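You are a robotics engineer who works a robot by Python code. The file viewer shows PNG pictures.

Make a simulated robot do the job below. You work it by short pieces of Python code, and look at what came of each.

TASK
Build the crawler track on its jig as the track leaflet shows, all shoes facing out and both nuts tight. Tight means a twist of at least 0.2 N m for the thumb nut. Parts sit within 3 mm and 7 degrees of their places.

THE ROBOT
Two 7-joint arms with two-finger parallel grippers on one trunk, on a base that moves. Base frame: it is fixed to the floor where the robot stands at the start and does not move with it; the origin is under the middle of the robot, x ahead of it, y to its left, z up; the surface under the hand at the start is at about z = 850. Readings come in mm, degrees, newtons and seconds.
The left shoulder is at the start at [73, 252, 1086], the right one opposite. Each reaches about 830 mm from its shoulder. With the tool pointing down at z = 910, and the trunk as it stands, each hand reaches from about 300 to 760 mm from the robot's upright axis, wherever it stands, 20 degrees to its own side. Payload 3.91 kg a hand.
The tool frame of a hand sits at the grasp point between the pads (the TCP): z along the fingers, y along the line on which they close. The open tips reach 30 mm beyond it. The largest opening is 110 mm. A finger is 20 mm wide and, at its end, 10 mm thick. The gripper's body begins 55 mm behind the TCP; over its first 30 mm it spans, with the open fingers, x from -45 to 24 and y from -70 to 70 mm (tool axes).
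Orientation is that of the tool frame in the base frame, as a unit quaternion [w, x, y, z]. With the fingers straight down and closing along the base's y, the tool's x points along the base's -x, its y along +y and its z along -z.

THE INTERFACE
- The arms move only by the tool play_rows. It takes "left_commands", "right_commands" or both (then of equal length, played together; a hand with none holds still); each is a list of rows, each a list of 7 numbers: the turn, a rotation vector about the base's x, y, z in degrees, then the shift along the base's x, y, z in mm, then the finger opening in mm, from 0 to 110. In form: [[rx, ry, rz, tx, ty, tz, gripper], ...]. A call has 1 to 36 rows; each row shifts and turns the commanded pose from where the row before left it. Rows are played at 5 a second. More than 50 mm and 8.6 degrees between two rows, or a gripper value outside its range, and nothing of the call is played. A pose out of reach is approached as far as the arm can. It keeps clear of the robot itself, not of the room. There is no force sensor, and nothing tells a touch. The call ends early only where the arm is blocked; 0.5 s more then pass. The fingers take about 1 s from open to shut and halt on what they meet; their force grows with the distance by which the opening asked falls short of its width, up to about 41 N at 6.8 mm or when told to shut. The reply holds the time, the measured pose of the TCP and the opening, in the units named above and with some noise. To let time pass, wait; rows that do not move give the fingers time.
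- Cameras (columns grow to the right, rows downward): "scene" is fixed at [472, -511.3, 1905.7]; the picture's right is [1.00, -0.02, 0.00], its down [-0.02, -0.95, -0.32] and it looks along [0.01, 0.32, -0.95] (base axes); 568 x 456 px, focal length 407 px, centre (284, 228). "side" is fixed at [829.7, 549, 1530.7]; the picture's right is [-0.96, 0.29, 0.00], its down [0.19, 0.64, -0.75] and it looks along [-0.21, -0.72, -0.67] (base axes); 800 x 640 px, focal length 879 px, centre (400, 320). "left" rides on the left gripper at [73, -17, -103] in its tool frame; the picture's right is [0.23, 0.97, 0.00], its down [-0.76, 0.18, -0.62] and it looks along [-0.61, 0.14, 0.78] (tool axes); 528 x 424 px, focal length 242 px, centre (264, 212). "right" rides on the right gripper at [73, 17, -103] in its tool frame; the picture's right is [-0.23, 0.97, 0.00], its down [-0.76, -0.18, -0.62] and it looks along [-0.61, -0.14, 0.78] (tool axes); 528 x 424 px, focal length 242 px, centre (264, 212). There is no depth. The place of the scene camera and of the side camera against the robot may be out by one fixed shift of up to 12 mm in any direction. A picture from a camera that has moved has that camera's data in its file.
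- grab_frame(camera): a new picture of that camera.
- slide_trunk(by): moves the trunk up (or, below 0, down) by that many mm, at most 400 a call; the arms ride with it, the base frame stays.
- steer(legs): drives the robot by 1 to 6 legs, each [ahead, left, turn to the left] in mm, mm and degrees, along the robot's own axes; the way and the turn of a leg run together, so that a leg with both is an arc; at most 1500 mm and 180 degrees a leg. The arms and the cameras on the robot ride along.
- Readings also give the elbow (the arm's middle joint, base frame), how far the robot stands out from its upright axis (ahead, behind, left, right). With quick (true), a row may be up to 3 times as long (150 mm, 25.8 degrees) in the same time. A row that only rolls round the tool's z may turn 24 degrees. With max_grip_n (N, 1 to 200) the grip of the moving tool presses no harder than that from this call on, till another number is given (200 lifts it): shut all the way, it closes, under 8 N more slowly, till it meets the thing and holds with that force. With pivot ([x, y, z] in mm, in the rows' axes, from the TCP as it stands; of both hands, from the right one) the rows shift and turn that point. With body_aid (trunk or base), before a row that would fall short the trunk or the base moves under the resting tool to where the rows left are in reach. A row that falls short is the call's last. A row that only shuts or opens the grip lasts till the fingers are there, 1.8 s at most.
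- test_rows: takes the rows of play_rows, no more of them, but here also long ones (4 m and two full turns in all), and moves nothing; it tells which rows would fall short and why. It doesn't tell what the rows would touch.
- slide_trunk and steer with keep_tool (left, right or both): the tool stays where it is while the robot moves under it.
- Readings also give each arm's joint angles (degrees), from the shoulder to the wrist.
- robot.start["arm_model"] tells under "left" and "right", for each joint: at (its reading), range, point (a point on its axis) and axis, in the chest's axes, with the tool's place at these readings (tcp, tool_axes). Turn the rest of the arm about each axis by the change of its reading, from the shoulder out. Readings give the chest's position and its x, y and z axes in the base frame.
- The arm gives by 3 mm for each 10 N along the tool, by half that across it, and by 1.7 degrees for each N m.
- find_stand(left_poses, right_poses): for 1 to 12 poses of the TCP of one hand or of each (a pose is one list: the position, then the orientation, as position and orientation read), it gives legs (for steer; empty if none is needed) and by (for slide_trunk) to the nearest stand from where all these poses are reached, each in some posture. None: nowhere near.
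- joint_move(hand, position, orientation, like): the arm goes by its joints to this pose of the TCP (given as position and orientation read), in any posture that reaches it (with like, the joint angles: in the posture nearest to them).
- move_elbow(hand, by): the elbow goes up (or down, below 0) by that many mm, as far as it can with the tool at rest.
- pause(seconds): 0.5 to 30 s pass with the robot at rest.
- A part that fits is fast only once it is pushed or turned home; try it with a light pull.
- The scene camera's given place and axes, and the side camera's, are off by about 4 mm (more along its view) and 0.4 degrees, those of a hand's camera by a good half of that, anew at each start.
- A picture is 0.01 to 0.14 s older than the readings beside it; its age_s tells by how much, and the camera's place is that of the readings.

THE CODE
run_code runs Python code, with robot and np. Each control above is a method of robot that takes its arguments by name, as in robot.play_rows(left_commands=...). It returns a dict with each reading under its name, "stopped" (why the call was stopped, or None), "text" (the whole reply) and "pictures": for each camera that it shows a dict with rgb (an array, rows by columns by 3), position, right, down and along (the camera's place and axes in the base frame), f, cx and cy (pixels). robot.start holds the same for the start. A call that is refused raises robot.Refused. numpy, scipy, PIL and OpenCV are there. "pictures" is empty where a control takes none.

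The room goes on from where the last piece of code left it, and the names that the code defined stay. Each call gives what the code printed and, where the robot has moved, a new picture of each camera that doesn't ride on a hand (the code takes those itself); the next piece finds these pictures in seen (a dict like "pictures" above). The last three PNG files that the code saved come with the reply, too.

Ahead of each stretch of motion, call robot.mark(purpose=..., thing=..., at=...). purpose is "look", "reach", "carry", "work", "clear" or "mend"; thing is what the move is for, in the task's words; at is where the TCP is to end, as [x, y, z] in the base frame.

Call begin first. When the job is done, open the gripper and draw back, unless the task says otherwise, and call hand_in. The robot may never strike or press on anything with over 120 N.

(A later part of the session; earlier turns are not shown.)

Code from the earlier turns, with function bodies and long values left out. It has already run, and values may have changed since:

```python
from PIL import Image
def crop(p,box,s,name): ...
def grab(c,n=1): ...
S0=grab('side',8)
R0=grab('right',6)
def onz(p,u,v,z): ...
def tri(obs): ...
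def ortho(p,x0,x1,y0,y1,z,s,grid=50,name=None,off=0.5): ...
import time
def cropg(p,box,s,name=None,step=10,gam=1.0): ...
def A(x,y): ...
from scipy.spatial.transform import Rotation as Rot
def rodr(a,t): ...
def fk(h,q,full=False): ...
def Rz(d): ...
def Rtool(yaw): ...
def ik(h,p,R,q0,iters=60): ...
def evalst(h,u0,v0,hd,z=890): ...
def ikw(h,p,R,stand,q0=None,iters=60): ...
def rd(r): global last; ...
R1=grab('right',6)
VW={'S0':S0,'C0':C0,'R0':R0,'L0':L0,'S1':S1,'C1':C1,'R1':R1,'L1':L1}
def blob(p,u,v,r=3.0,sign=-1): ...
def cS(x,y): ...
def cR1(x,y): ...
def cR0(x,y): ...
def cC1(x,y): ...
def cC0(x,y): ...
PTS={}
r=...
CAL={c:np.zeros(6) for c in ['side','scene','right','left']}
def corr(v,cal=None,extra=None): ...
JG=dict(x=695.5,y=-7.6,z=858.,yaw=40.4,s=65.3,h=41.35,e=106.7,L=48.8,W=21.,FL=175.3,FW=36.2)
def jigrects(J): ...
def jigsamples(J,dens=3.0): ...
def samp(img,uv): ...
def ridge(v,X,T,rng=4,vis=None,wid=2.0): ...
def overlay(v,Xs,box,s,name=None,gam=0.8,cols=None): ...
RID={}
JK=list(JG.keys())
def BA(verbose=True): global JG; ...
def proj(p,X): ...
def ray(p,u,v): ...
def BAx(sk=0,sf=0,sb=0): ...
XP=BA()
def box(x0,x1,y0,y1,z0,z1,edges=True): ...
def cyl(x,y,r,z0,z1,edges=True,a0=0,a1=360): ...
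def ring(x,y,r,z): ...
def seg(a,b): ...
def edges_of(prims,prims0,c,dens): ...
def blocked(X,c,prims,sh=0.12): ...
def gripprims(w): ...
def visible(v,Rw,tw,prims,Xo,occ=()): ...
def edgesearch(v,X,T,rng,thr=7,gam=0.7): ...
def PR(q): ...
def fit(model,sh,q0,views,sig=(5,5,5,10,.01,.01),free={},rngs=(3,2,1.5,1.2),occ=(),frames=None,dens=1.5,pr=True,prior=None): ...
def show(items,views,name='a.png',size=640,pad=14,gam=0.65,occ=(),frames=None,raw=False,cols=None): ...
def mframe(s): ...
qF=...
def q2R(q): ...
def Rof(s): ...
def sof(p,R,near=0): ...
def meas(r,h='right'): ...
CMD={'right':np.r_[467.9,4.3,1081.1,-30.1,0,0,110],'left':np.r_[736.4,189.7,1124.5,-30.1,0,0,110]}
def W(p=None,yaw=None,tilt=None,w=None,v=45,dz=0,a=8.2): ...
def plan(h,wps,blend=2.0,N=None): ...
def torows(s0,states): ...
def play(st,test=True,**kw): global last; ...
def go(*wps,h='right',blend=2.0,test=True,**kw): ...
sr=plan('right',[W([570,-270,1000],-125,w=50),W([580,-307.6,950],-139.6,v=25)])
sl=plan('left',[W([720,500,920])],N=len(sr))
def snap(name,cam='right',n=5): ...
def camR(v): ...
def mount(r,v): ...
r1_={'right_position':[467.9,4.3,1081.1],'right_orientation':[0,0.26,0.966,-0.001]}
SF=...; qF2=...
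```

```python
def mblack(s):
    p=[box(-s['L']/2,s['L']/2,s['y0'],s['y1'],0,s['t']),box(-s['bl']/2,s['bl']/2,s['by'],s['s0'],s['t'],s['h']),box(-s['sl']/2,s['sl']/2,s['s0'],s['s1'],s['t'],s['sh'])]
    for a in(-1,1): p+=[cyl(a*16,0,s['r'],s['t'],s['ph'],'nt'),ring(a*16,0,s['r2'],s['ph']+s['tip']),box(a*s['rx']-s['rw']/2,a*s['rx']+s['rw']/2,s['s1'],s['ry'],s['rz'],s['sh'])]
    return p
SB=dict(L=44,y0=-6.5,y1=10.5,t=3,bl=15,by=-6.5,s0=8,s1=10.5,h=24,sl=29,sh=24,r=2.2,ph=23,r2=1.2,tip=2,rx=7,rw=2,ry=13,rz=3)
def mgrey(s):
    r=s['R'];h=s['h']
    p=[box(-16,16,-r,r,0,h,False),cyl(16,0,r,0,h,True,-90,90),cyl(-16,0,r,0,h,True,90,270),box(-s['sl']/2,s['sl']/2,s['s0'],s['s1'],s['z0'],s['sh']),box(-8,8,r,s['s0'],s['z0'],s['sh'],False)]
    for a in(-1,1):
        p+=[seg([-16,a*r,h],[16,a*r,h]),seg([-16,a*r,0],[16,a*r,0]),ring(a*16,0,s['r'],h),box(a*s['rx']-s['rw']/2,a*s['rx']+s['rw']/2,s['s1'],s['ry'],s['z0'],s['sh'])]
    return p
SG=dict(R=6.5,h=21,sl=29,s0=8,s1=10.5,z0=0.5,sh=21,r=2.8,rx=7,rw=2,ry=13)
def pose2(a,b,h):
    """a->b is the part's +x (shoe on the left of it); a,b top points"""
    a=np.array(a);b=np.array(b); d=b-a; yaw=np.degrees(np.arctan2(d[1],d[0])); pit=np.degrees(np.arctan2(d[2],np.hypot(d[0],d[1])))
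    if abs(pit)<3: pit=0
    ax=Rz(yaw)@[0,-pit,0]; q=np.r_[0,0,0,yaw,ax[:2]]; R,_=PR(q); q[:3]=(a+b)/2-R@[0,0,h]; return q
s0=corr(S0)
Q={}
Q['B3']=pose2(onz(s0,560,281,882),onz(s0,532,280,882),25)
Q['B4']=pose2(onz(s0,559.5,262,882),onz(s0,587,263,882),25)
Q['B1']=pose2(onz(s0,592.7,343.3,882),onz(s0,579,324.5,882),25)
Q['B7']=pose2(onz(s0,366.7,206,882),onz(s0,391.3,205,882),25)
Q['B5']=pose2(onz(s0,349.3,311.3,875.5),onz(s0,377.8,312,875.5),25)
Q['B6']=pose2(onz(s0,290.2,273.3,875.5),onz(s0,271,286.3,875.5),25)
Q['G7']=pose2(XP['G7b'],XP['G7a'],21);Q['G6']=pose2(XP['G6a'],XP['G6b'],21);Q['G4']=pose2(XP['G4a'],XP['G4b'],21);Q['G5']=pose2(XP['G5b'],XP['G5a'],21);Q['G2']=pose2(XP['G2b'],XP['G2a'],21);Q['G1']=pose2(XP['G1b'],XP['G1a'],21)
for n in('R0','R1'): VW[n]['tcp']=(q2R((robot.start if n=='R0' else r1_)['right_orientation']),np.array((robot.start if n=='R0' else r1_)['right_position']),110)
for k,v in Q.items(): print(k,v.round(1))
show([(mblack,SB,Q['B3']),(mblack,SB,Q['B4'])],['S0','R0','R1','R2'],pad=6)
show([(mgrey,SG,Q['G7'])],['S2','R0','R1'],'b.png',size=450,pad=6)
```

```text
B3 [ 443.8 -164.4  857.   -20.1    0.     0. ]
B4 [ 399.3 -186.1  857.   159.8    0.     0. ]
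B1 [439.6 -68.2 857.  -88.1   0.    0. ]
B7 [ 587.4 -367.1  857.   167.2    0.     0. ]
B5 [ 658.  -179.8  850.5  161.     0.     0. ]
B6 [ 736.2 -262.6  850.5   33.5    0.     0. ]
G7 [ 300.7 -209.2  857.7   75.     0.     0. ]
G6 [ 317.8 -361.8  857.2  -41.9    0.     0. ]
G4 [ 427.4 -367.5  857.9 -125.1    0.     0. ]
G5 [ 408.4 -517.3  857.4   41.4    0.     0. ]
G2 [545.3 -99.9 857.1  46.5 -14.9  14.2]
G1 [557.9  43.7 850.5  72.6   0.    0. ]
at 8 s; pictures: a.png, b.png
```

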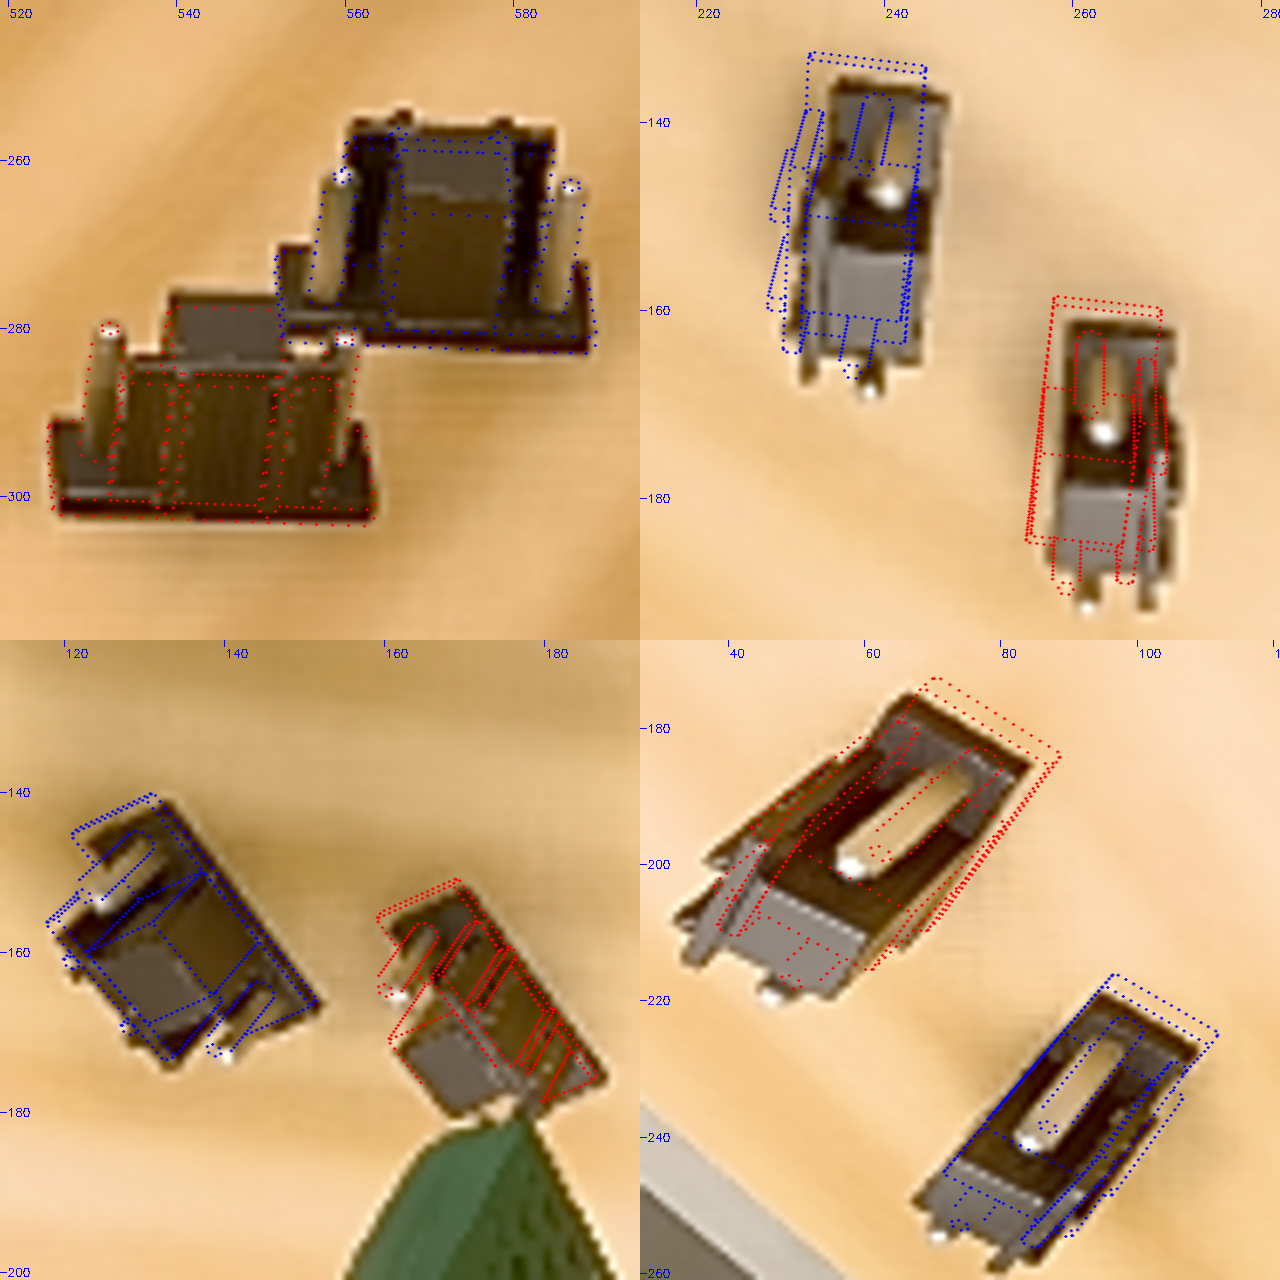

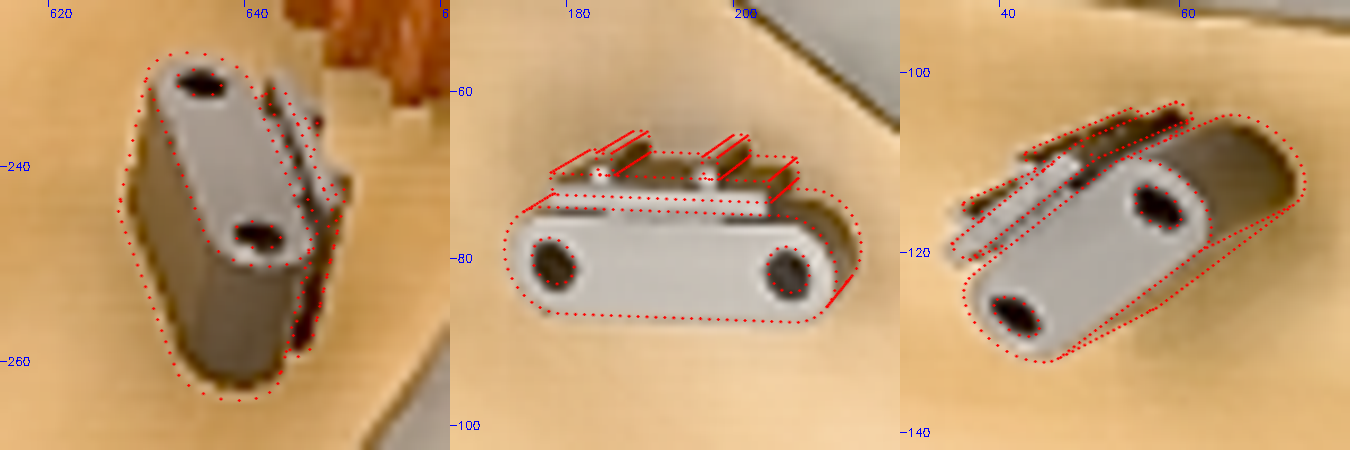

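```python
PTS['B4m']={'S0':(586.8,263.2),'R0':(240.5,147.65),'R1':(124.75,153.6),'R2':(70.8,254.6)}
PTS['B4p']={'S0':(559.5,262),'R0':(238.5,168.6),'R1':(140.4,173),'R2':(84.05,240.9)}
PTS['B3m']={'S0':(560,281.2),'R0':(263.4,173.05),'R1':(161.9,165.5),'R2':(46.5,219.35)}
PTS['B3p']={'S0':(532,280.3),'R0':(261.55,191.5),'R2':(58.06,200.4)}
PTS['Fp']={'S0':(368.3,245.2),'R2':(614/2.6,161/2.6)}
PTS['Fm']={'S0':(424.9,194.6),'R2':(727/2.6,599/2.6)}
PTS['Fc']={'S0':(255+975/7,180+436/7),'R2':(628/2.6,324/2.6)}
XP=BA(); print({k:v.round(1).tolist() for k,v in XP.items()})
```

```text
{'S0': (22, 0.23), 'R1': (16, 0.19), 'R0': (17, 0.51), 'C1': (11, 0.26), 'C0': (2, 0.19), 'S1': (1, 0.18), 'R2': (7, 0.14), 'S0j': (438, 0.07), 'C0j': (425, 0.14), 'R1j': (275, 0.12), 'L1j': (412, 0.08), 'L0j': (277, 0.12)}
side [-2.31  0.32  6.48 -0.07  0.01  0.07] [2.16 1.98 2.57 0.1  0.12 0.1 ]
scene [ 5.18  1.39 -5.45  0.03  0.07 -0.33] [3.71 4.14 2.6  0.21 0.19 0.12]
right [-0.92 -0.68 -4.89  0.02 -0.14 -0.17] [0.62 1.07 1.26 0.11 0.1  0.1 ]
left [ 0.09 -1.33  0.72 -0.1  -0.01  0.12] [1.16 1.19 1.29 0.11 0.12 0.11]
{'x': 699.68, 'y': -0.47, 'z': 867.11, 'yaw': 40.39, 's': 63.83, 'h': 40.57, 'e': 104.36, 'L': 47.15, 'W': 20.25, 'FL': 170.84, 'FW': 35.24} [0.72 0.74 1.73 0.11]
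{'G7a': [303.0, -193.9, 878.9], 'G7b': [294.6, -225.2, 878.8], 'G6a': [304.1, -351.7, 878.3], 'G6b': [328.0, -373.1, 878.6], 'G4a': [435.2, -354.9, 879.1], 'G4b': [416.5, -381.4, 878.9], 'G5a': [418.7, -507.7, 878.4], 'G5b': [394.9, -528.6, 878.8], 'G2a': [559.2, -83.9, 871.2], 'G2b': [538.9, -105.3, 882.2], 'G1a': [561.4, 59.3, 871.7], 'G1b': [551.8, 28.6, 871.1], 'CVa': [468.2, -407.1, 872.9], 'CVb': [371.1, -489.5, 873.0], 'N1': [200.8, -406.0, 863.4], 'SP': [232.1, -253.1, 881.5], 'B4m': [385.3, -177.5, 885.0], 'B4p': [414.7, -189.0, 885.1], 'B3m': [429.1, -156.5, 884.7], 'B3p': [459.2, -166.7, 885.1], 'Fp': [627.8, -263.6, 902.0], 'Fm': [531.2, -345.9, 902.4], 'Fc': [592.4, -281.2, 885.7]}
at 8 s; pictures: none, as the robot has not moved
```

```python
MT_t=np.array([72.0,16.9,-102.9]); 
MT_R=Rot.from_matrix([mount(a,b)[1] for a,b in[(robot.start,R0),(r1_,R1),(last,VW['R2'])]]).mean().as_matrix()
def tcpof(v):
    Rt=camR(v)@MT_R.T; return Rt,v['position']-Rt@MT_t
def mfing(s):
    p=[]
    for a in(-1,1):
        y=a*s['w']/2
        p+=[seg([10,y,-30],[10,y,28]),seg([-10,y,-30],[-10,y,28]),seg([-8,y,30],[8,y,30])]
    return p
ims=[]
for n,b in[('R1',(150,120,390,260)),('R2',(150,120,390,260))]:
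    v=corr(VW[n]); Rt,tt=tcpof(VW[n]); pm=mfing({'w':VW[n]['tcp'][2]}); Xo,_=edges_of(pm,pm,np.zeros(3),1.5)
    ims.append(overlay(v,[Xo@Rt.T+tt,proj(VW[n],Xo@Rt.T+tt)],b,5.5,gam=0.6))
Image.fromarray(np.vstack(ims)).save('a.png')
```

```text
at 8 s; pictures: a.png
```

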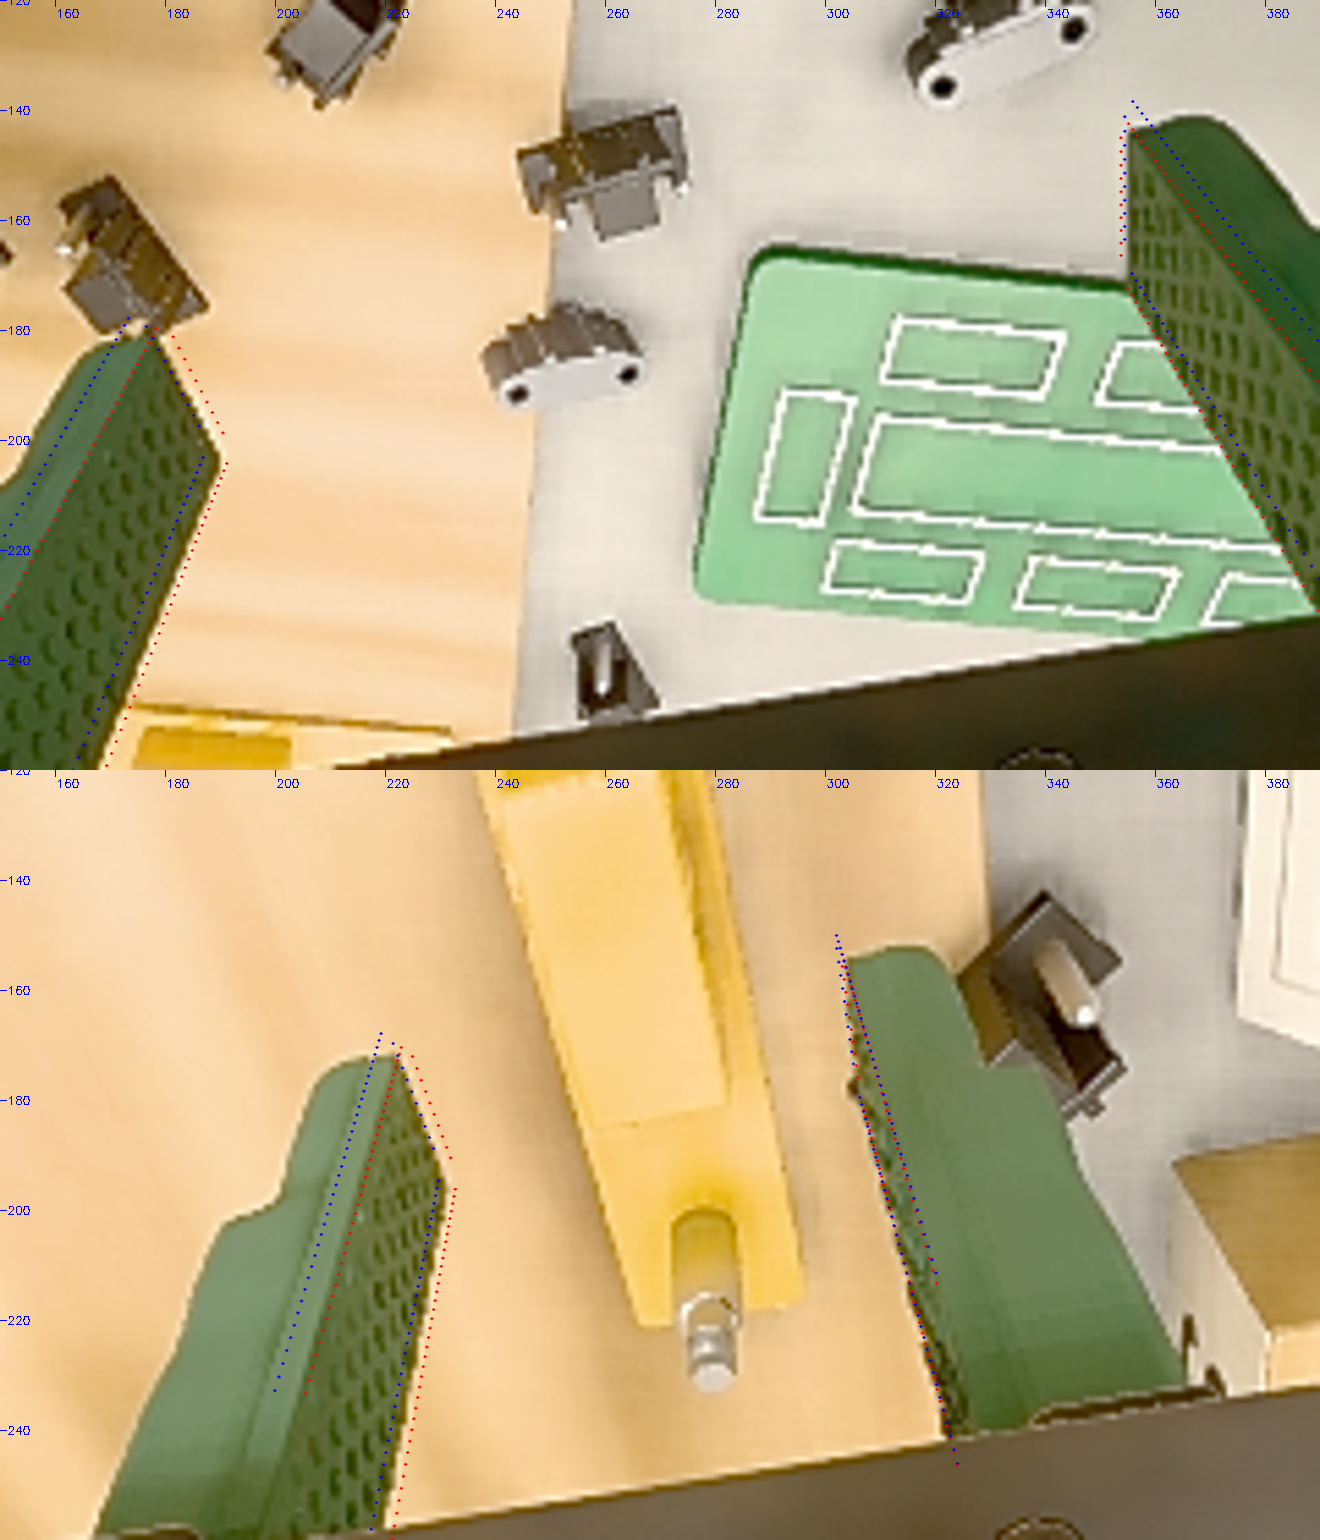

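```python
def mfing(s):
    p=[]
    for a in(-1,1):
        y=a*(s['w']/2+s['dy'])
        p+=[seg([s['x'],y,-25],[s['x'],y,26]),seg([-s['x'],y,-25],[-s['x'],y,26]),seg([-8,y,s['z']],[8,y,s['z']])]
    return p
for n in('R0','R1','R2'): VW[n]['tcp']=(*tcpof(VW[n]),VW[n]['tcp'][2])
SH={'F':SF,'B':SB,'G':SG,'fing':dict(w=110,dy=0,x=10,z=29)}; MOD={'F':mframe,'B':mblack,'G':mgrey,'fing':mfing}
SB.update(h=27,sh=27,ph=26,L=44,t=4); SG.update(R=6,s0=7.2,s1=9.7,ry=12.3)
FREE={'F':dict(L=3,W=2,t=1,bl=3,bw=2,bh=2,r1=.7,h1=2,r2=.7,h2=2),'B':{k:1.5 for k in SB},'G':{k:1. for k in SG},'fing':dict(dy=0.3,x=0.5,z=1.5)}
FREE['B'].update(r2=.3,tip=.5,rz=.1,rw=.4);FREE['G'].update(rw=.4,z0=.5)
OB={}
def joint(rngs=(2.5,1.5,1.2),pr=True,fixshape=False):
    global JG
    par={}; sig={}; mu={}
    def add(k,v,s,m=None): par[k]=np.array(v,float); sig[k]=np.ones(len(v))*s; mu[k]=np.array(v if m is None else m,float)
    for c in CAL: add(c,CAL[c],np.array([8,8,10,.3,.3,.3] if c[0]=='s' else [2,2,4,.17,.17,.17]),np.zeros(6))
    used=set(RID)|{n for o in OB.values() for n in o['views']}|{n for d in PTS.values() for n in d}
    for n in used:
        if n[0] in'RL': add('v'+n,VW[n].get('ex',np.zeros(6)),np.array([.2,.2,.2,.04,.04,.04])*VW[n].get('loose',1),np.zeros(6))
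    add('J',[JG[k] for k in JK],np.array([20,20,20,5,.05,5,5,5,5,5,5]),[JG[k] if k!='s' else 64 for k in JK])
    for k in PTS: add('p'+k,XP[k],50)
    for k,o in OB.items(): add('o'+k,o['q'],np.array(o.get('sig',(10,10,10,10,.01,.01))))
    for t in {o['t'] for o in OB.values()}: add('s'+t,[SH[t][k] for k in FREE[t]],np.array(list(FREE[t].values()))*(0.001 if fixshape else 1))
    off={};n=0
    for k in par: off[k]=n;n+=len(par[k])
    def view(vn): return corr(VW[vn],par,par.get('v'+vn))
    def vk(vn): return [VW[vn]['cam']]+(['v'+vn] if 'v'+vn in par else [])
    def geo(k,vn,p0):
        o=OB[k]; s=dict(SH[o['t']]); s.update(zip(FREE[o['t']],par['s'+o['t']])); R,t=PR(par['o'+k])
        if o['t']=='fing': v=corr(VW[vn],par); s['w']=VW[vn]['tcp'][2]
        else: v=view(vn)
        if o.get('held') or o['t']=='fing':
            F=o['frames'][vn] if 'frames' in o else VW[vn]['tcp']; t=F[0]@t+F[1]; R=F[0]@R
        pm=MOD[o['t']](s); Xo,To=edges_of(pm,p0 or pm,R.T@(v['position']-t),1.5 if vn[0] in'RL' else 2.2); return v,pm,R,t,Xo,To
    for rng in rngs:
        blocks=[]
        for k,d in PTS.items():
            for vn,q in d.items(): blocks.append(((lambda k=k,vn=vn,q=q:proj(view(vn),par['p'+k])-q),vk(vn)+['p'+k],np.ones(2)/(0.4 if k[0] in'GCNS' else 0.9)**2,1.0,'p'+vn))
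        for vn,(idx,pos,nn) in RID.items():
            blocks.append(((lambda vn=vn,idx=idx,pos=pos,nn=nn:((proj(view(vn),jigsamples(dict(zip(JK,par['J'])))[0][idx])-pos)*nn).sum(1)),vk(vn)+['J'],np.ones(len(idx))/0.3**2/max(1,len(idx)/40),0.7,'J'+vn))
        for k,o in OB.items():
            for vn in o['views']:
                v,pm,R,t,Xo,To=geo(k,vn,None)
                if o['t']=='fing': vis=np.where(proj(v,Xo@R.T+t)[:,1]<262-0.15*(proj(v,Xo@R.T+t)[:,0]-190)-8)[0]
                else: vis=np.where(visible(v,R,t,pm,Xo,o.get('occ',())))[0]
                if len(vis)<5: continue
                ok,pos,nn,wt=edgesearch(v,Xo[vis]@R.T+t,To[vis]@R.T,rng if vn[0]!='C' else 1.0)
                def f(k=k,vn=vn,pm=pm,i=vis[ok],pos=pos[ok],nn=nn[ok]):
                    v,_,R,t,Xo,To=geo(k,vn,pm); return ((proj(v,Xo[i]@R.T+t)-pos)*nn).sum(1)
                blocks.append((f,vk(vn)+['o'+k,'s'+o['t']],wt[ok]/0.4**2/max(1,ok.sum()/40),0.3*rng,k+vn))
        lin=[]
        for f,keys,w,sc,tag in blocks:
            r0=f(); cols=[];J=[]
            for k in keys:
                for j in range(len(par[k])):
                    if sig[k][j]<0.015: continue
                    par[k][j]+=0.01; J.append((f()-r0)/0.01); par[k][j]-=0.01; cols.append(off[k]+j)
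            lin.append((r0,np.array(cols),np.stack(J,1),w,sc,tag))
        x=np.concatenate([par[k] for k in par]); sg=np.concatenate([sig[k] for k in par]); m=np.concatenate([mu[k] for k in par]); dx=np.zeros(n)
        for it in range(10):
            H=np.diag(1/sg**2); b=-(x-m)/sg**2
            for r0,c,J,w,sc,tag in lin:
                rr=r0+J@dx[c]; ww=w/(1+(rr/sc)**2)**(1 if tag[0] in 'pJ' else 2); H[np.ix_(c,c)]+=J.T@(J*ww[:,None]); b[c]-=J.T@(ww*r0)
            dx=np.linalg.solve(H,b)
        for k in par: par[k]+=dx[off[k]:off[k]+len(par[k])]
    sd=np.sqrt(np.diag(np.linalg.inv(H)))
    for c in CAL: CAL[c]=par[c].copy()
    JG=dict(zip(JK,map(float,par['J'])))
    for k in PTS: XP[k]=par['p'+k].copy()
    for k,o in OB.items(): o['q']=par['o'+k].copy()
    for t in {o['t'] for o in OB.values()}: SH[t].update(zip(FREE[t],map(float,par['s'+t])))
    for k in par:
        if k[0]=='v': VW[k[1:]]['ex']=par[k].copy()
    if pr:
        for c in ['side','scene','right']: print(c,CAL[c].round(2),sd[off[c]:off[c]+6].round(2))
        print({k:round(v,2) for k,v in JG.items()},sd[off['J']:off['J']+4].round(2))
        for t in {o['t'] for o in OB.values()}: print(t,{k:round(v,1) for k,v in SH[t].items()})
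        for k,o in OB.items(): print(k,o['q'].round(1),end='; ')
        print({tag:round(float(np.median(np.abs(r0+J@dx[c]))),2) for r0,c,J,w,sc,tag in lin if tag[0]!='p'})
        print({k:par[k].round(2).tolist() for k in par if k[0]=='v'})
Q['B3']=pose2(XP['B3m'],XP['B3p'],28);Q['B4']=pose2(XP['B4p'],XP['B4m'],28)
Q['G7']=pose2(XP['G7b'],XP['G7a'],21);Q['G6']=pose2(XP['G6a'],XP['G6b'],21);Q['G4']=pose2(XP['G4a'],XP['G4b'],21);Q['G5']=pose2(XP['G5b'],XP['G5a'],21);Q['G2']=pose2(XP['G2b'],XP['G2a'],21);Q['G1']=pose2(XP['G1b'],XP['G1a'],21)
qF=np.r_[(XP['Fp']+XP['Fm'])[:2]/2,858,40.4,0,0]; SF.update(L=168,W=32,bl=51,bw=22,bh=26,h2=44.5)
OB['F']=dict(t='F',q=qF,views=['S0','R2'])
for k in['B3','B4']: OB[k]=dict(t='B',q=Q[k],views=['S0','R0','R1','R2'])
for k in['G7','G6','G4']: OB[k]=dict(t='G',q=Q[k],views=['S2','R0','R1'])
OB['G1']=dict(t='G',q=Q['G1'],views=['S0','R1'])
OB['fing']=dict(t='fing',q=np.zeros(6),views=['R1','R2'],sig=[.001]*6)
t0=time.time(); joint((3,2,1.5,1.2)); print(time.time()-t0)
show([(mblack,SB,OB[k]['q']) for k in('B3','B4')],['S0','R0','R1','R2'],pad=6)
show([(mframe,SF,OB['F']['q'])],['S0','R2'],'b.png')
```

```text
side [-3.72  1.17  5.37 -0.09  0.09  0.04] [1.51 1.54 1.38 0.08 0.08 0.08]
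scene [ 4.77  1.56 -6.99  0.04  0.08 -0.3 ] [3.64 4.1  1.98 0.21 0.19 0.1 ]
right [-0.45 -0.89 -5.1   0.13 -0.14 -0.11] [0.16 0.74 0.93 0.08 0.06 0.07]
{'x': 700.03, 'y': 0.34, 'z': 866.0, 'yaw': 40.35, 's': 63.99, 'h': 40.62, 'e': 104.54, 'L': 47.22, 'W': 20.28, 'FL': 171.13, 'FW': 35.28} [0.42 0.41 1.22 0.09]
fing {'w': 110, 'dy': 0.4, 'x': 9.7, 'z': 28.6}
B {'L': 43.1, 'y0': -6.2, 'y1': 10.5, 't': 0.2, 'bl': 15.7, 'by': -6.3, 's0': 7.9, 's1': 10.4, 'h': 27.3, 'sl': 28.5, 'sh': 27.0, 'r': 2.6, 'ph': 24.2, 'r2': 1.2, 'tip': 1.8, 'rx': 6.9, 'rw': 2.0, 'ry': 12.9, 'rz': 3.0}
F {'L': 167.5, 'W': 31.8, 't': 4.5, 'bl': 50.9, 'bw': 21.9, 'bh': 26.0, 'a': 64, 'r1': 5.8, 'h1': 28.8, 'r2': 3.0, 'h2': 43.3}
G {'R': 6.3, 'h': 19.5, 'sl': 28.6, 's0': 7.1, 's1': 10.3, 'z0': 0.3, 'sh': 20.0, 'r': 2.8, 'rx': 7.0, 'rw': 2.0, 'ry': 12.7}
F [ 579.5 -305.4  858.1   40.4    0.     0. ]; B3 [ 443.8 -161.2  858.5  -18.1    0.     0. ]; B4 [ 399.4 -183.   858.5  158.1    0.     0. ]; G7 [ 298.2 -208.8  858.5   75.2    0.     0. ]; G6 [ 315.7 -361.7  858.3  -42.3    0.     0. ]; G4 [ 425.7 -368.   858.3 -124.9    0.     0. ]; G1 [556.8  45.1 850.9  72.5   0.    0. ]; fing [0. 0. 0. 0. 0. 0.]; {'JS0': 0.05, 'JC0': 0.08, 'JR1': 0.09, 'JL1': 0.05, 'JL0': 0.07, 'FS0': 0.14, 'FR2': 0.21, 'B3S0': 0.27, 'B3R0': 0.23, 'B3R1': 0.21, 'B3R2': 0.18, 'B4S0': 0.26, 'B4R0': 0.22, 'B4R1': 0.15, 'B4R2': 0.15, 'G7S2': 0.16, 'G7R0': 0.39, 'G7R1': 0.22, 'G6S2': 0.22, 'G6R0': 0.22, 'G6R1': 0.23, 'G4S2': 0.25, 'G4R0': 0.14, 'G4R1': 0.18, 'G1S0': 0.26, 'G1R1': 0.22, 'fingR1': 0.13, 'fingR2': 0.16}
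{'vL1': [0.02, -0.09, 0.02, 0.02, 0.01, 0.02], 'vR2': [0.04, -0.09, 0.02, 0.02, 0.01, 0.01], 'vR0': [0.1, -0.09, -0.15, 0.02, 0.0, 0.01], 'vR1': [-0.08, 0.14, 0.08, -0.02, -0.01, -0.03], 'vL0': [-0.01, 0.07, -0.02, -0.03, -0.01, -0.01]}
16.420015811920166
at 8 s; pictures: a.png, b.png
```

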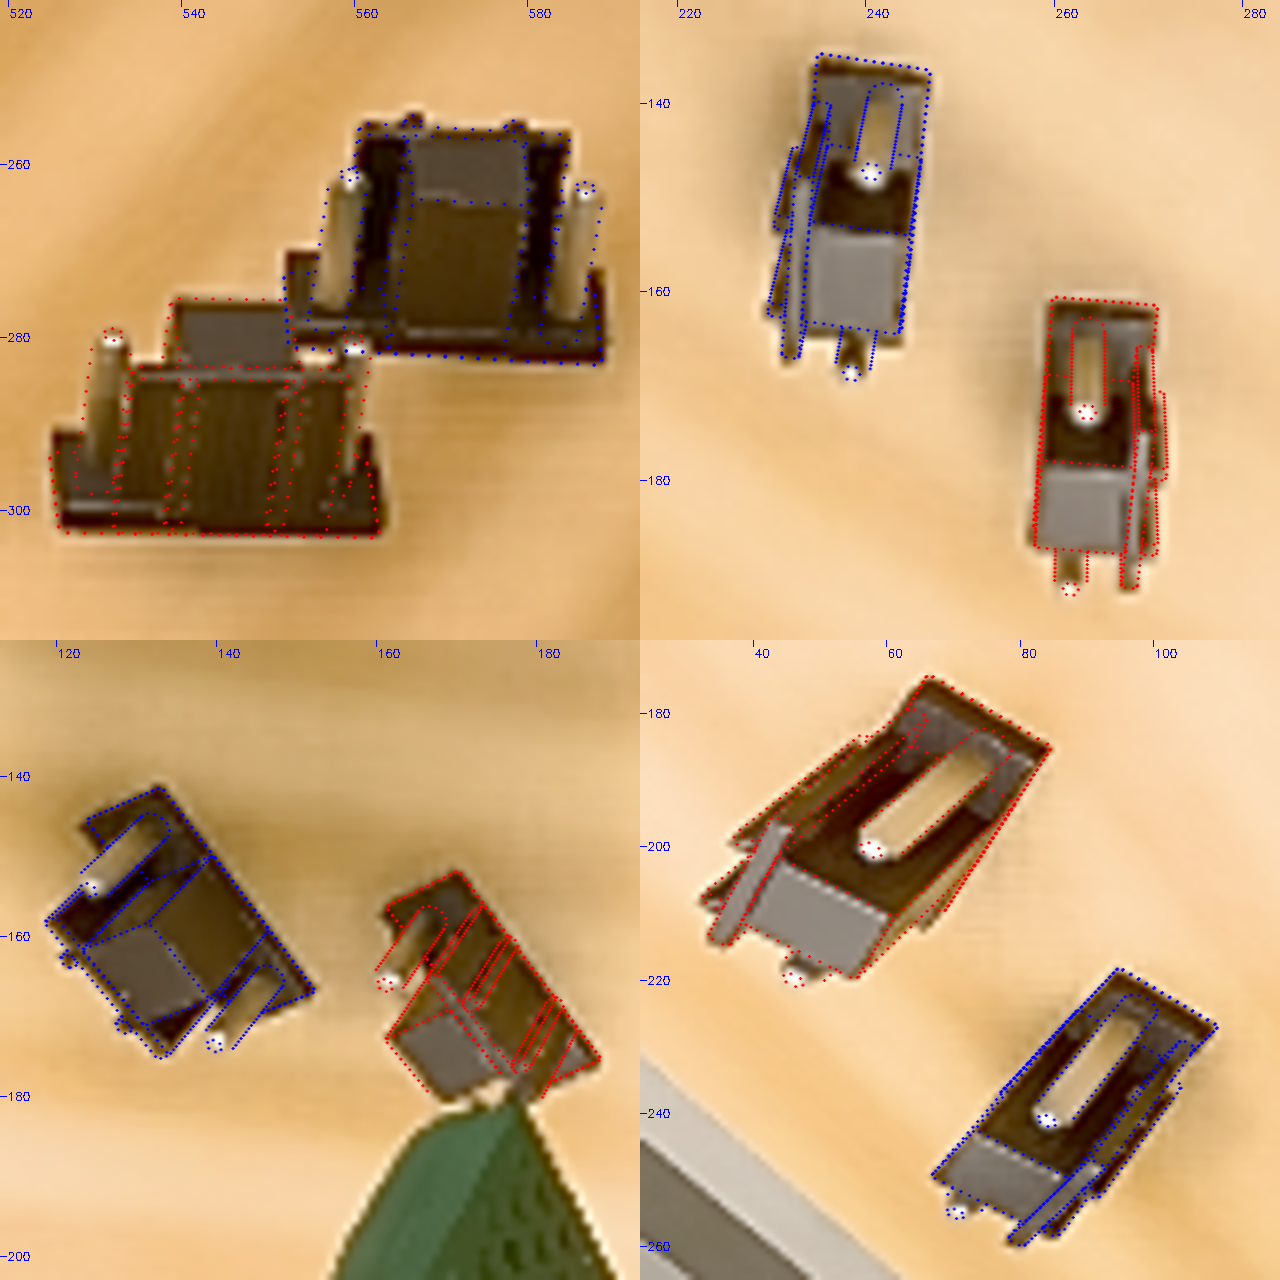

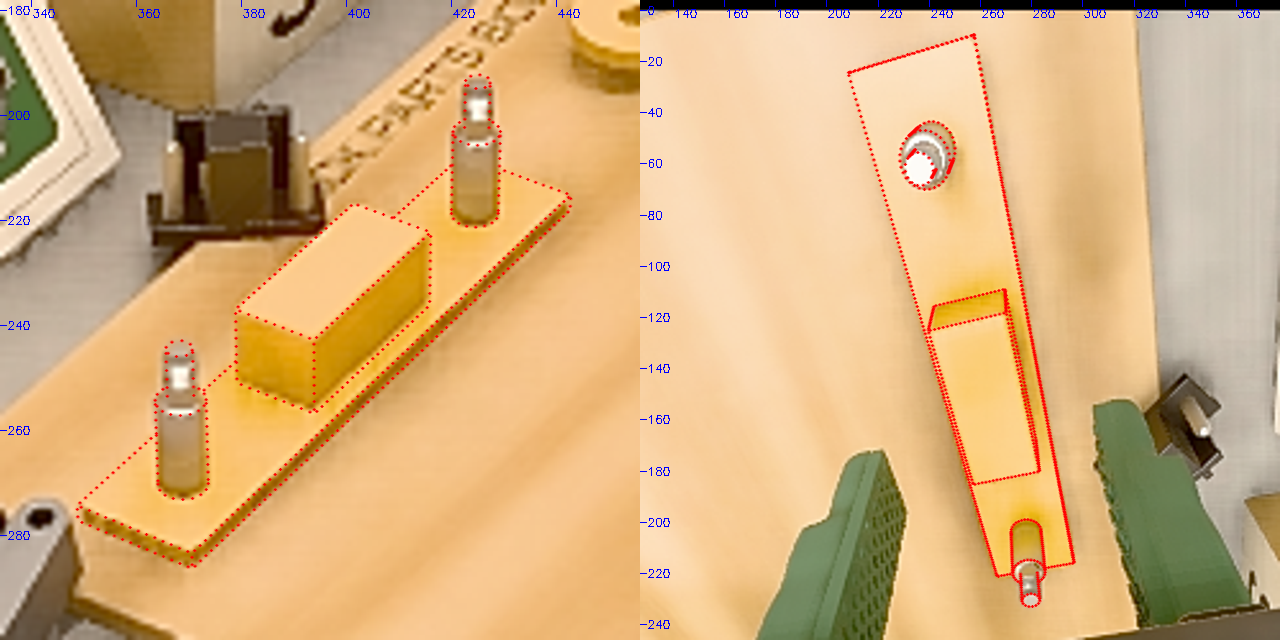

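```python
SB.update(t=4,L=43.5); FREE['B']['t']=0.1
def now():
    v=robot.grab_frame(camera='right')['pictures']['right']; Rt,tt=tcpof(v); return sof(tt,Rt,CMD['right'][3])
ERR=[]
def sync():
    m=now(); e=m-CMD['right'][:6]; CMD['right'][:6]=m; print('sync',m.round(2),'d',e.round(2)); return m
def snap(name,cam='right',n=5):
    v=grab(cam,n); v['cam']=cam; v['name']=name
    if cam=='right': v['tcp']=(*tcpof(v),last['right_width'])
    VW[name]=v; return v
def grip(w,h='right',**kw):
    s=CMD[h].copy(); s[6]=w; return play({h:s[None]},test=False,**kw)
sync()
go(W([579.5,-305.4,925],-139.6,[0,0],w=44,v=20),W([579.5,-305.4,895.5],v=15))
print(now().round(2))
grip(0)
print(now().round(2))
snap('R3'); snap('S3','side')
q,_=fit(mframe,SF,OB['F']['q'],['R3'],sig=(2,2,1,2,.3,.3))
show([(mframe,SF,q)],['R3'],raw=True)
```

```text
sync [ 582.41 -305.48  948.73 -139.43   -0.05    0.17] d [ 2.41  2.12 -1.27  0.17 -0.05  0.17]
r t 9.1 n 6 at [ 577.5 -307.7  895.8 -139.8   -0.1   -0. ] err [-2.  -2.3  0.3 -0.2 -0.1 -0. ] w 44.3 q [123  49 -92  81 -89  90 -38]
[ 580.58 -306.31  895.44 -139.73    0.02   -0.13]
r t 9.9 n 1 at [ 578.3 -308.8  896.8 -139.8   -0.1   -0. ] err [-1.2 -3.4  1.3 -0.2 -0.1 -0. ] w 21.1 q [123  49 -92  81 -89  90 -39]
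[ 581.1  -307.29  896.05 -139.71   -0.13   -0.19]
fit [ 580.45 -305.94  857.99   42.03   -0.02    0.03] sd [0.17 0.14 0.67 0.17 0.26 0.27] {} n [150] med 0.42
at 10 s; pictures: scene, side, a.png
```

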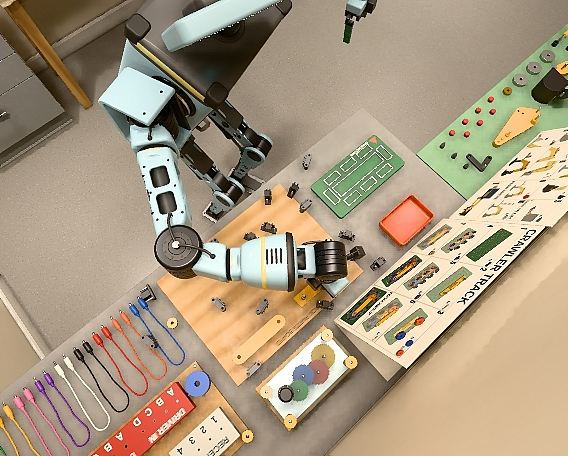

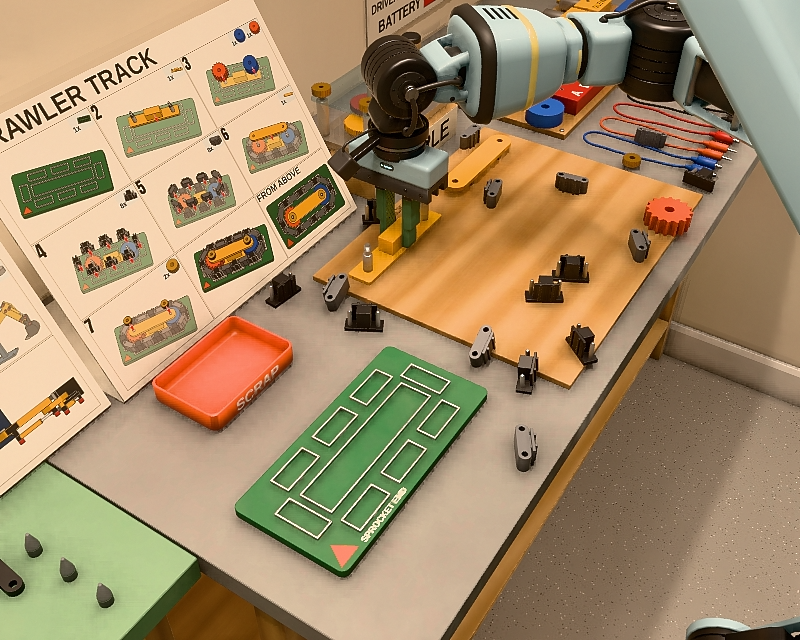

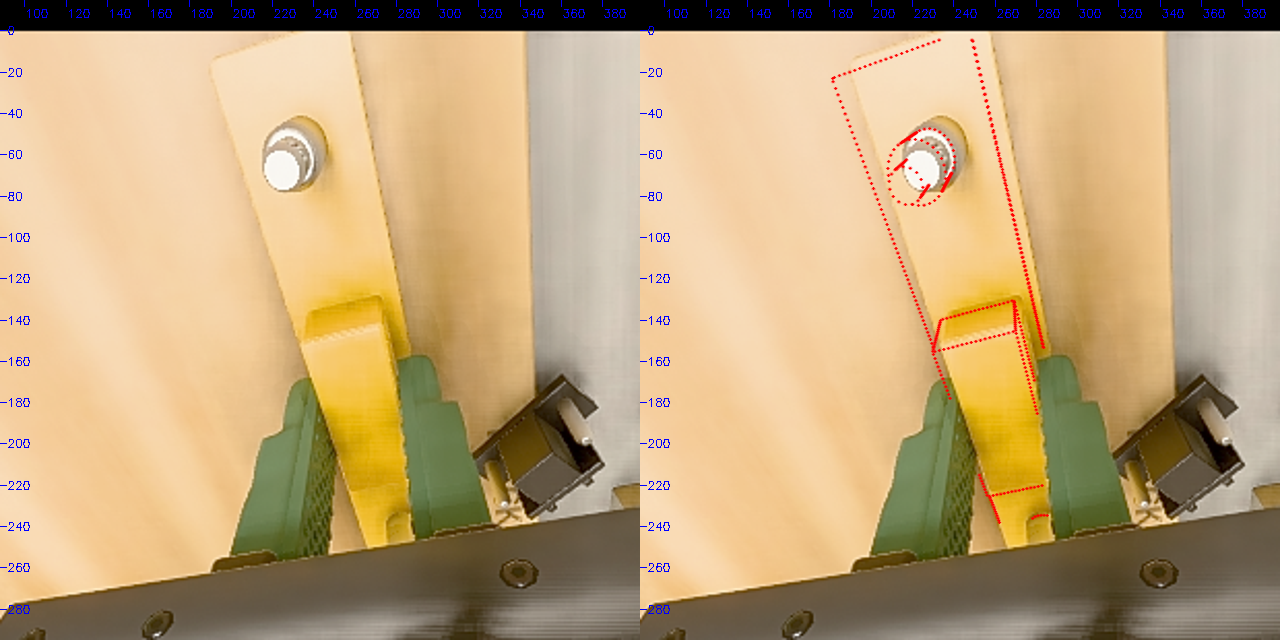

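```python
print('now',now().round(2))
for i in range(3):
    r_=robot.pause(seconds=0.5); print(r_['t'],meas(r_).round(2),now().round(2),r_['robot x, y, heading'],r_['chest position'],r_['right_joint angles'])
last=r_
snap('R3b')
q0=OB['F']['q']+[2.5,-1,0,0,0,0]
for n in('R3','R3b'):
    q,_=fit(mframe,SF,np.r_[582.8,-305.6,858,40.4,0,0],[n],sig=(3,3,.3,1,.3,.3),rngs=(5,4,3,2,1.5,1.2))
show([(mframe,SF,q)],['R3b'],raw=True)
```

```text
now [ 581.1  -307.29  896.05 -139.71   -0.13   -0.19]
10.4 [ 578.3  -308.7   896.8  -139.76   -0.11   -0.04] [ 581.09 -307.19  896.06 -139.71   -0.12   -0.19] [243.6, 289.2, -30.1] [291.7, 261.2, 1091.4] [122.6, 49.4, -91.6, 81.1, -89.0, 89.6, -38.7]
10.9 [ 578.3  -308.7   896.8  -139.76   -0.11   -0.04] [ 581.09 -307.2   896.06 -139.71   -0.12   -0.19] [243.6, 289.2, -30.1] [291.7, 261.3, 1091.4] [122.6, 49.4, -91.6, 81.1, -89.0, 89.6, -38.7]
11.4 [ 578.3  -308.6   896.8  -139.76   -0.11   -0.04] [ 581.09 -307.19  896.06 -139.71   -0.12   -0.19] [243.6, 289.2, -30.1] [291.7, 261.3, 1091.4] [122.6, 49.4, -91.6, 81.1, -89.0, 89.6, -38.7]
fit [ 582.65 -306.08  857.96   40.34    0.08    0.14] sd [0.1  0.09 0.21 0.08 0.17 0.14] {} n [364] med 0.2
fit [ 582.64 -305.96  857.96   40.33    0.08    0.14] sd [0.1  0.09 0.21 0.08 0.17 0.14] {} n [365] med 0.2
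at 11 s; pictures: scene, side, a.png
```

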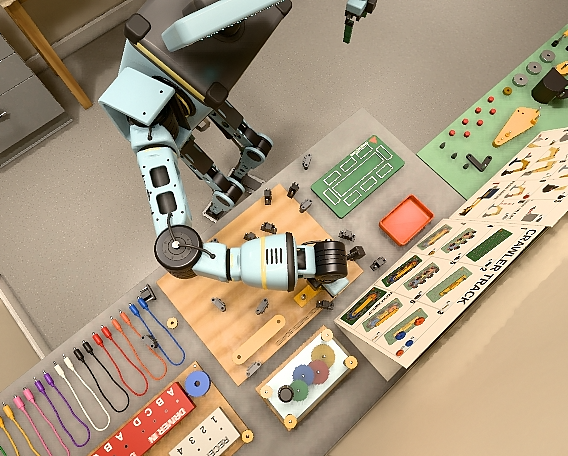

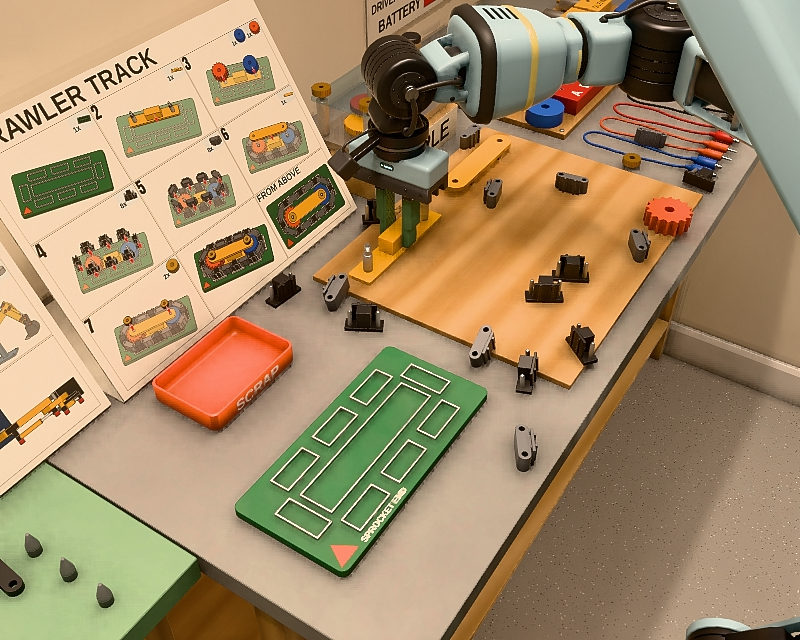

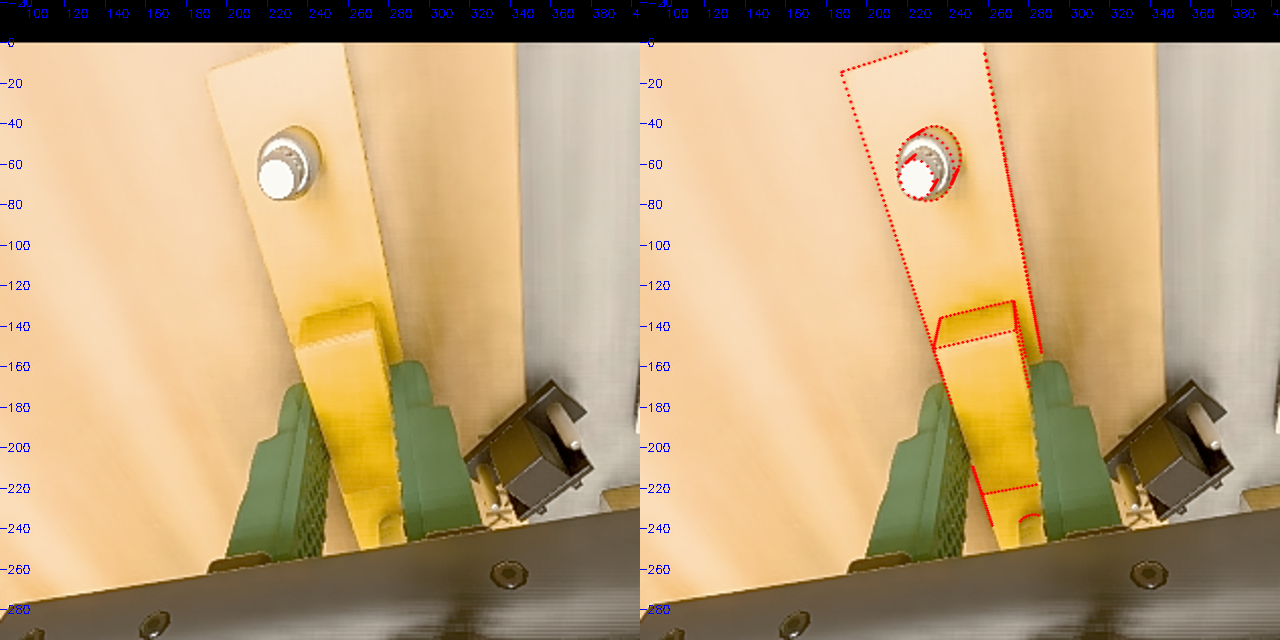

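```python
for n in('S2','S3'):
    Rt,tt,w=VW['R3']['tcp']
    q,_=fit(mframe,SF,OB['F']['q'],[n],sig=(3,3,.01,1,.01,.01),occ=[(Rt,tt,gripprims(21))] if n=='S3' else ())
MTO=[np.array(x) for x in([72.3,17.3,-102.36],[71.95,17.09,-103.07],[71.56,15.95,-103.29])]+[mount(last,VW['R3b'])[0]]
def mtobs(): return (np.sum(MTO,0)+3*np.array([73,17,-103.]))/(len(MTO)+3)
def fused(v,r):
    Rc=camR(v)@MT_R.T; Rr=q2R(r['right_orientation']); R=Rot.from_matrix([Rc,Rr]).mean().as_matrix()
    return R,(v['position']-Rc@mtobs()+np.array(r['right_position']))/2
def setpose(v,R,t,w):
    v['raw']=v.get('raw',{k:v[k] for k in('position','right','down','along')}); C=R@MT_R
    v.update(position=t+R@MT_t,right=C[:,0],down=C[:,1],along=C[:,2],tcp=(R,t,w),loose=np.array([3.5,3.5,3.5,2,2,2]))
r2_={'right_position':[583.3,-306.0,948.4],'right_orientation':Rot.from_matrix(Rof([0,0,0,-139.4,-0.1,0.2])).as_quat()[[3,0,1,2]]}
for n,rr in[('R0',robot.start),('R1',r1_),('R2',r2_),('R3b',last)]:
    setpose(VW[n],*fused(VW[n],rr),VW[n]['tcp'][2]); VW[n].pop('ex',None); print(n,VW[n]['tcp'][1].round(2))
for n in('L0','L1'): VW[n]['loose']=np.array([5,5,5,3,3,3])
Q['B7']=pose2(onz(corr(S0),366.7,206,885),onz(corr(S0),391.3,205,885),27)
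q,_=fit(mblack,SB,Q['B7'],['S0'],sig=(3,3,.1,5,.01,.01))
OB['B7']=dict(t='B',q=q,views=['S0','R2'])
joint((2.5,1.5,1.2))
q,_=fit(mblack,SB,OB['B7']['q'],['R3b'],sig=(3,3,.1,2,.01,.01),rngs=(5,4,3,2,1.5))
show([(mblack,SB,OB['B7']['q'])],['S0','R2','R3b'],size=450)
```

```text
fit [ 579.44 -305.34  858.11   40.39   -0.      0.  ] sd [0.15 0.17 0.01 0.13 0.01 0.01] {} n [433] med 0.15
fit [ 580.23 -306.02  858.11   40.29   -0.     -0.  ] sd [0.18 0.19 0.01 0.15 0.01 0.01] {} n [319] med 0.16
R0 [ 340.33 -133.81 1081.02]
R1 [ 468.33    4.24 1081.17]
R2 [ 582.53 -305.98  948.58]
R3b [ 579.37 -308.14  896.45]
fit [ 586.91 -364.57  858.01  171.     -0.     -0.  ] sd [0.17 0.31 0.1  1.05 0.01 0.01] {} n [228] med 0.24
side [-3.93  1.11  5.11 -0.08  0.08  0.04] [1.73 1.67 1.53 0.08 0.1  0.09]
scene [ 5.32  1.66 -8.54  0.01  0.06 -0.32] [3.66 4.12 2.23 0.21 0.19 0.11]
right [-0.45 -0.8  -5.41  0.14 -0.15 -0.09] [0.22 0.75 0.94 0.09 0.08 0.08]
{'x': 700.44, 'y': -0.11, 'z': 865.9, 'yaw': 40.37, 's': 63.99, 'h': 40.64, 'e': 104.59, 'L': 47.25, 'W': 20.29, 'FL': 171.21, 'FW': 35.3} [0.65 0.64 1.28 0.1 ]
fing {'w': 110, 'dy': 0.5, 'x': 9.7, 'z': 28.6}
B {'L': 43.5, 'y0': -6.3, 'y1': 10.3, 't': 4.0, 'bl': 15.8, 'by': -6.4, 's0': 8.0, 's1': 10.3, 'h': 27.1, 'sl': 28.3, 'sh': 27.0, 'r': 2.6, 'ph': 23.1, 'r2': 1.2, 'tip': 1.7, 'rx': 6.9, 'rw': 2.1, 'ry': 12.8, 'rz': 3.0}
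F {'L': 167.5, 'W': 31.8, 't': 4.5, 'bl': 50.9, 'bw': 21.8, 'bh': 26.0, 'a': 64, 'r1': 5.8, 'h1': 28.5, 'r2': 3.0, 'h2': 43.0}
G {'R': 6.3, 'h': 19.2, 'sl': 28.5, 's0': 7.2, 's1': 10.4, 'z0': 0.0, 'sh': 19.6, 'r': 2.8, 'rx': 7.0, 'rw': 2.0, 'ry': 12.8}
F [ 579.9 -305.7  858.4   40.4    0.     0. ]; B3 [ 444.1 -161.5  858.6  -18.3    0.     0. ]; B4 [ 399.8 -183.4  858.7  158.4    0.     0. ]; G7 [ 298.4 -209.3  858.6   75.     0.     0. ]; G6 [ 315.8 -362.9  858.2  -42.2    0.     0. ]; G4 [ 426.  -368.9  858.4 -124.9    0.     0. ]; G1 [557.2  44.7 851.   72.6   0.    0. ]; fing [0. 0. 0. 0. 0. 0.]; B7 [ 588.1 -363.1  859.6  170.1   -0.    -0. ]; {'JS0': 0.05, 'JC0': 0.07, 'JR1': 0.08, 'JL1': 0.05, 'JL0': 0.06, 'FS0': 0.15, 'FR2': 0.22, 'B3S0': 0.22, 'B3R0': 0.24, 'B3R1': 0.27, 'B3R2': 0.2, 'B4S0': 0.25, 'B4R0': 0.19, 'B4R1': 0.15, 'B4R2': 0.16, 'G7S2': 0.15, 'G7R0': 0.35, 'G7R1': 0.23, 'G6S2': 0.23, 'G6R0': 0.21, 'G6R1': 0.22, 'G4S2': 0.24, 'G4R0': 0.13, 'G4R1': 0.17, 'G1S0': 0.21, 'G1R1': 0.26, 'fingR1': 0.1, 'fingR2': 0.17, 'B7S0': 0.26, 'B7R2': 0.3}
{'vL1': [0.06, -0.26, 0.3, 0.0, 0.01, 0.03], 'vR2': [0.01, -0.3, 0.11, 0.03, 0.0, 0.02], 'vR0': [0.09, -0.12, -0.73, -0.0, -0.02, -0.0], 'vR1': [0.02, 0.28, 0.4, 0.01, 0.02, -0.05], 'vL0': [0.16, 0.01, -0.22, -0.03, -0.03, 0.02]}
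fit [ 588.88 -362.74  859.64  169.8     0.      0.  ] sd [0.11 0.13 0.1  0.57 0.01 0.01] {} n [197] med 0.31
at 11 s; pictures: a.png
```

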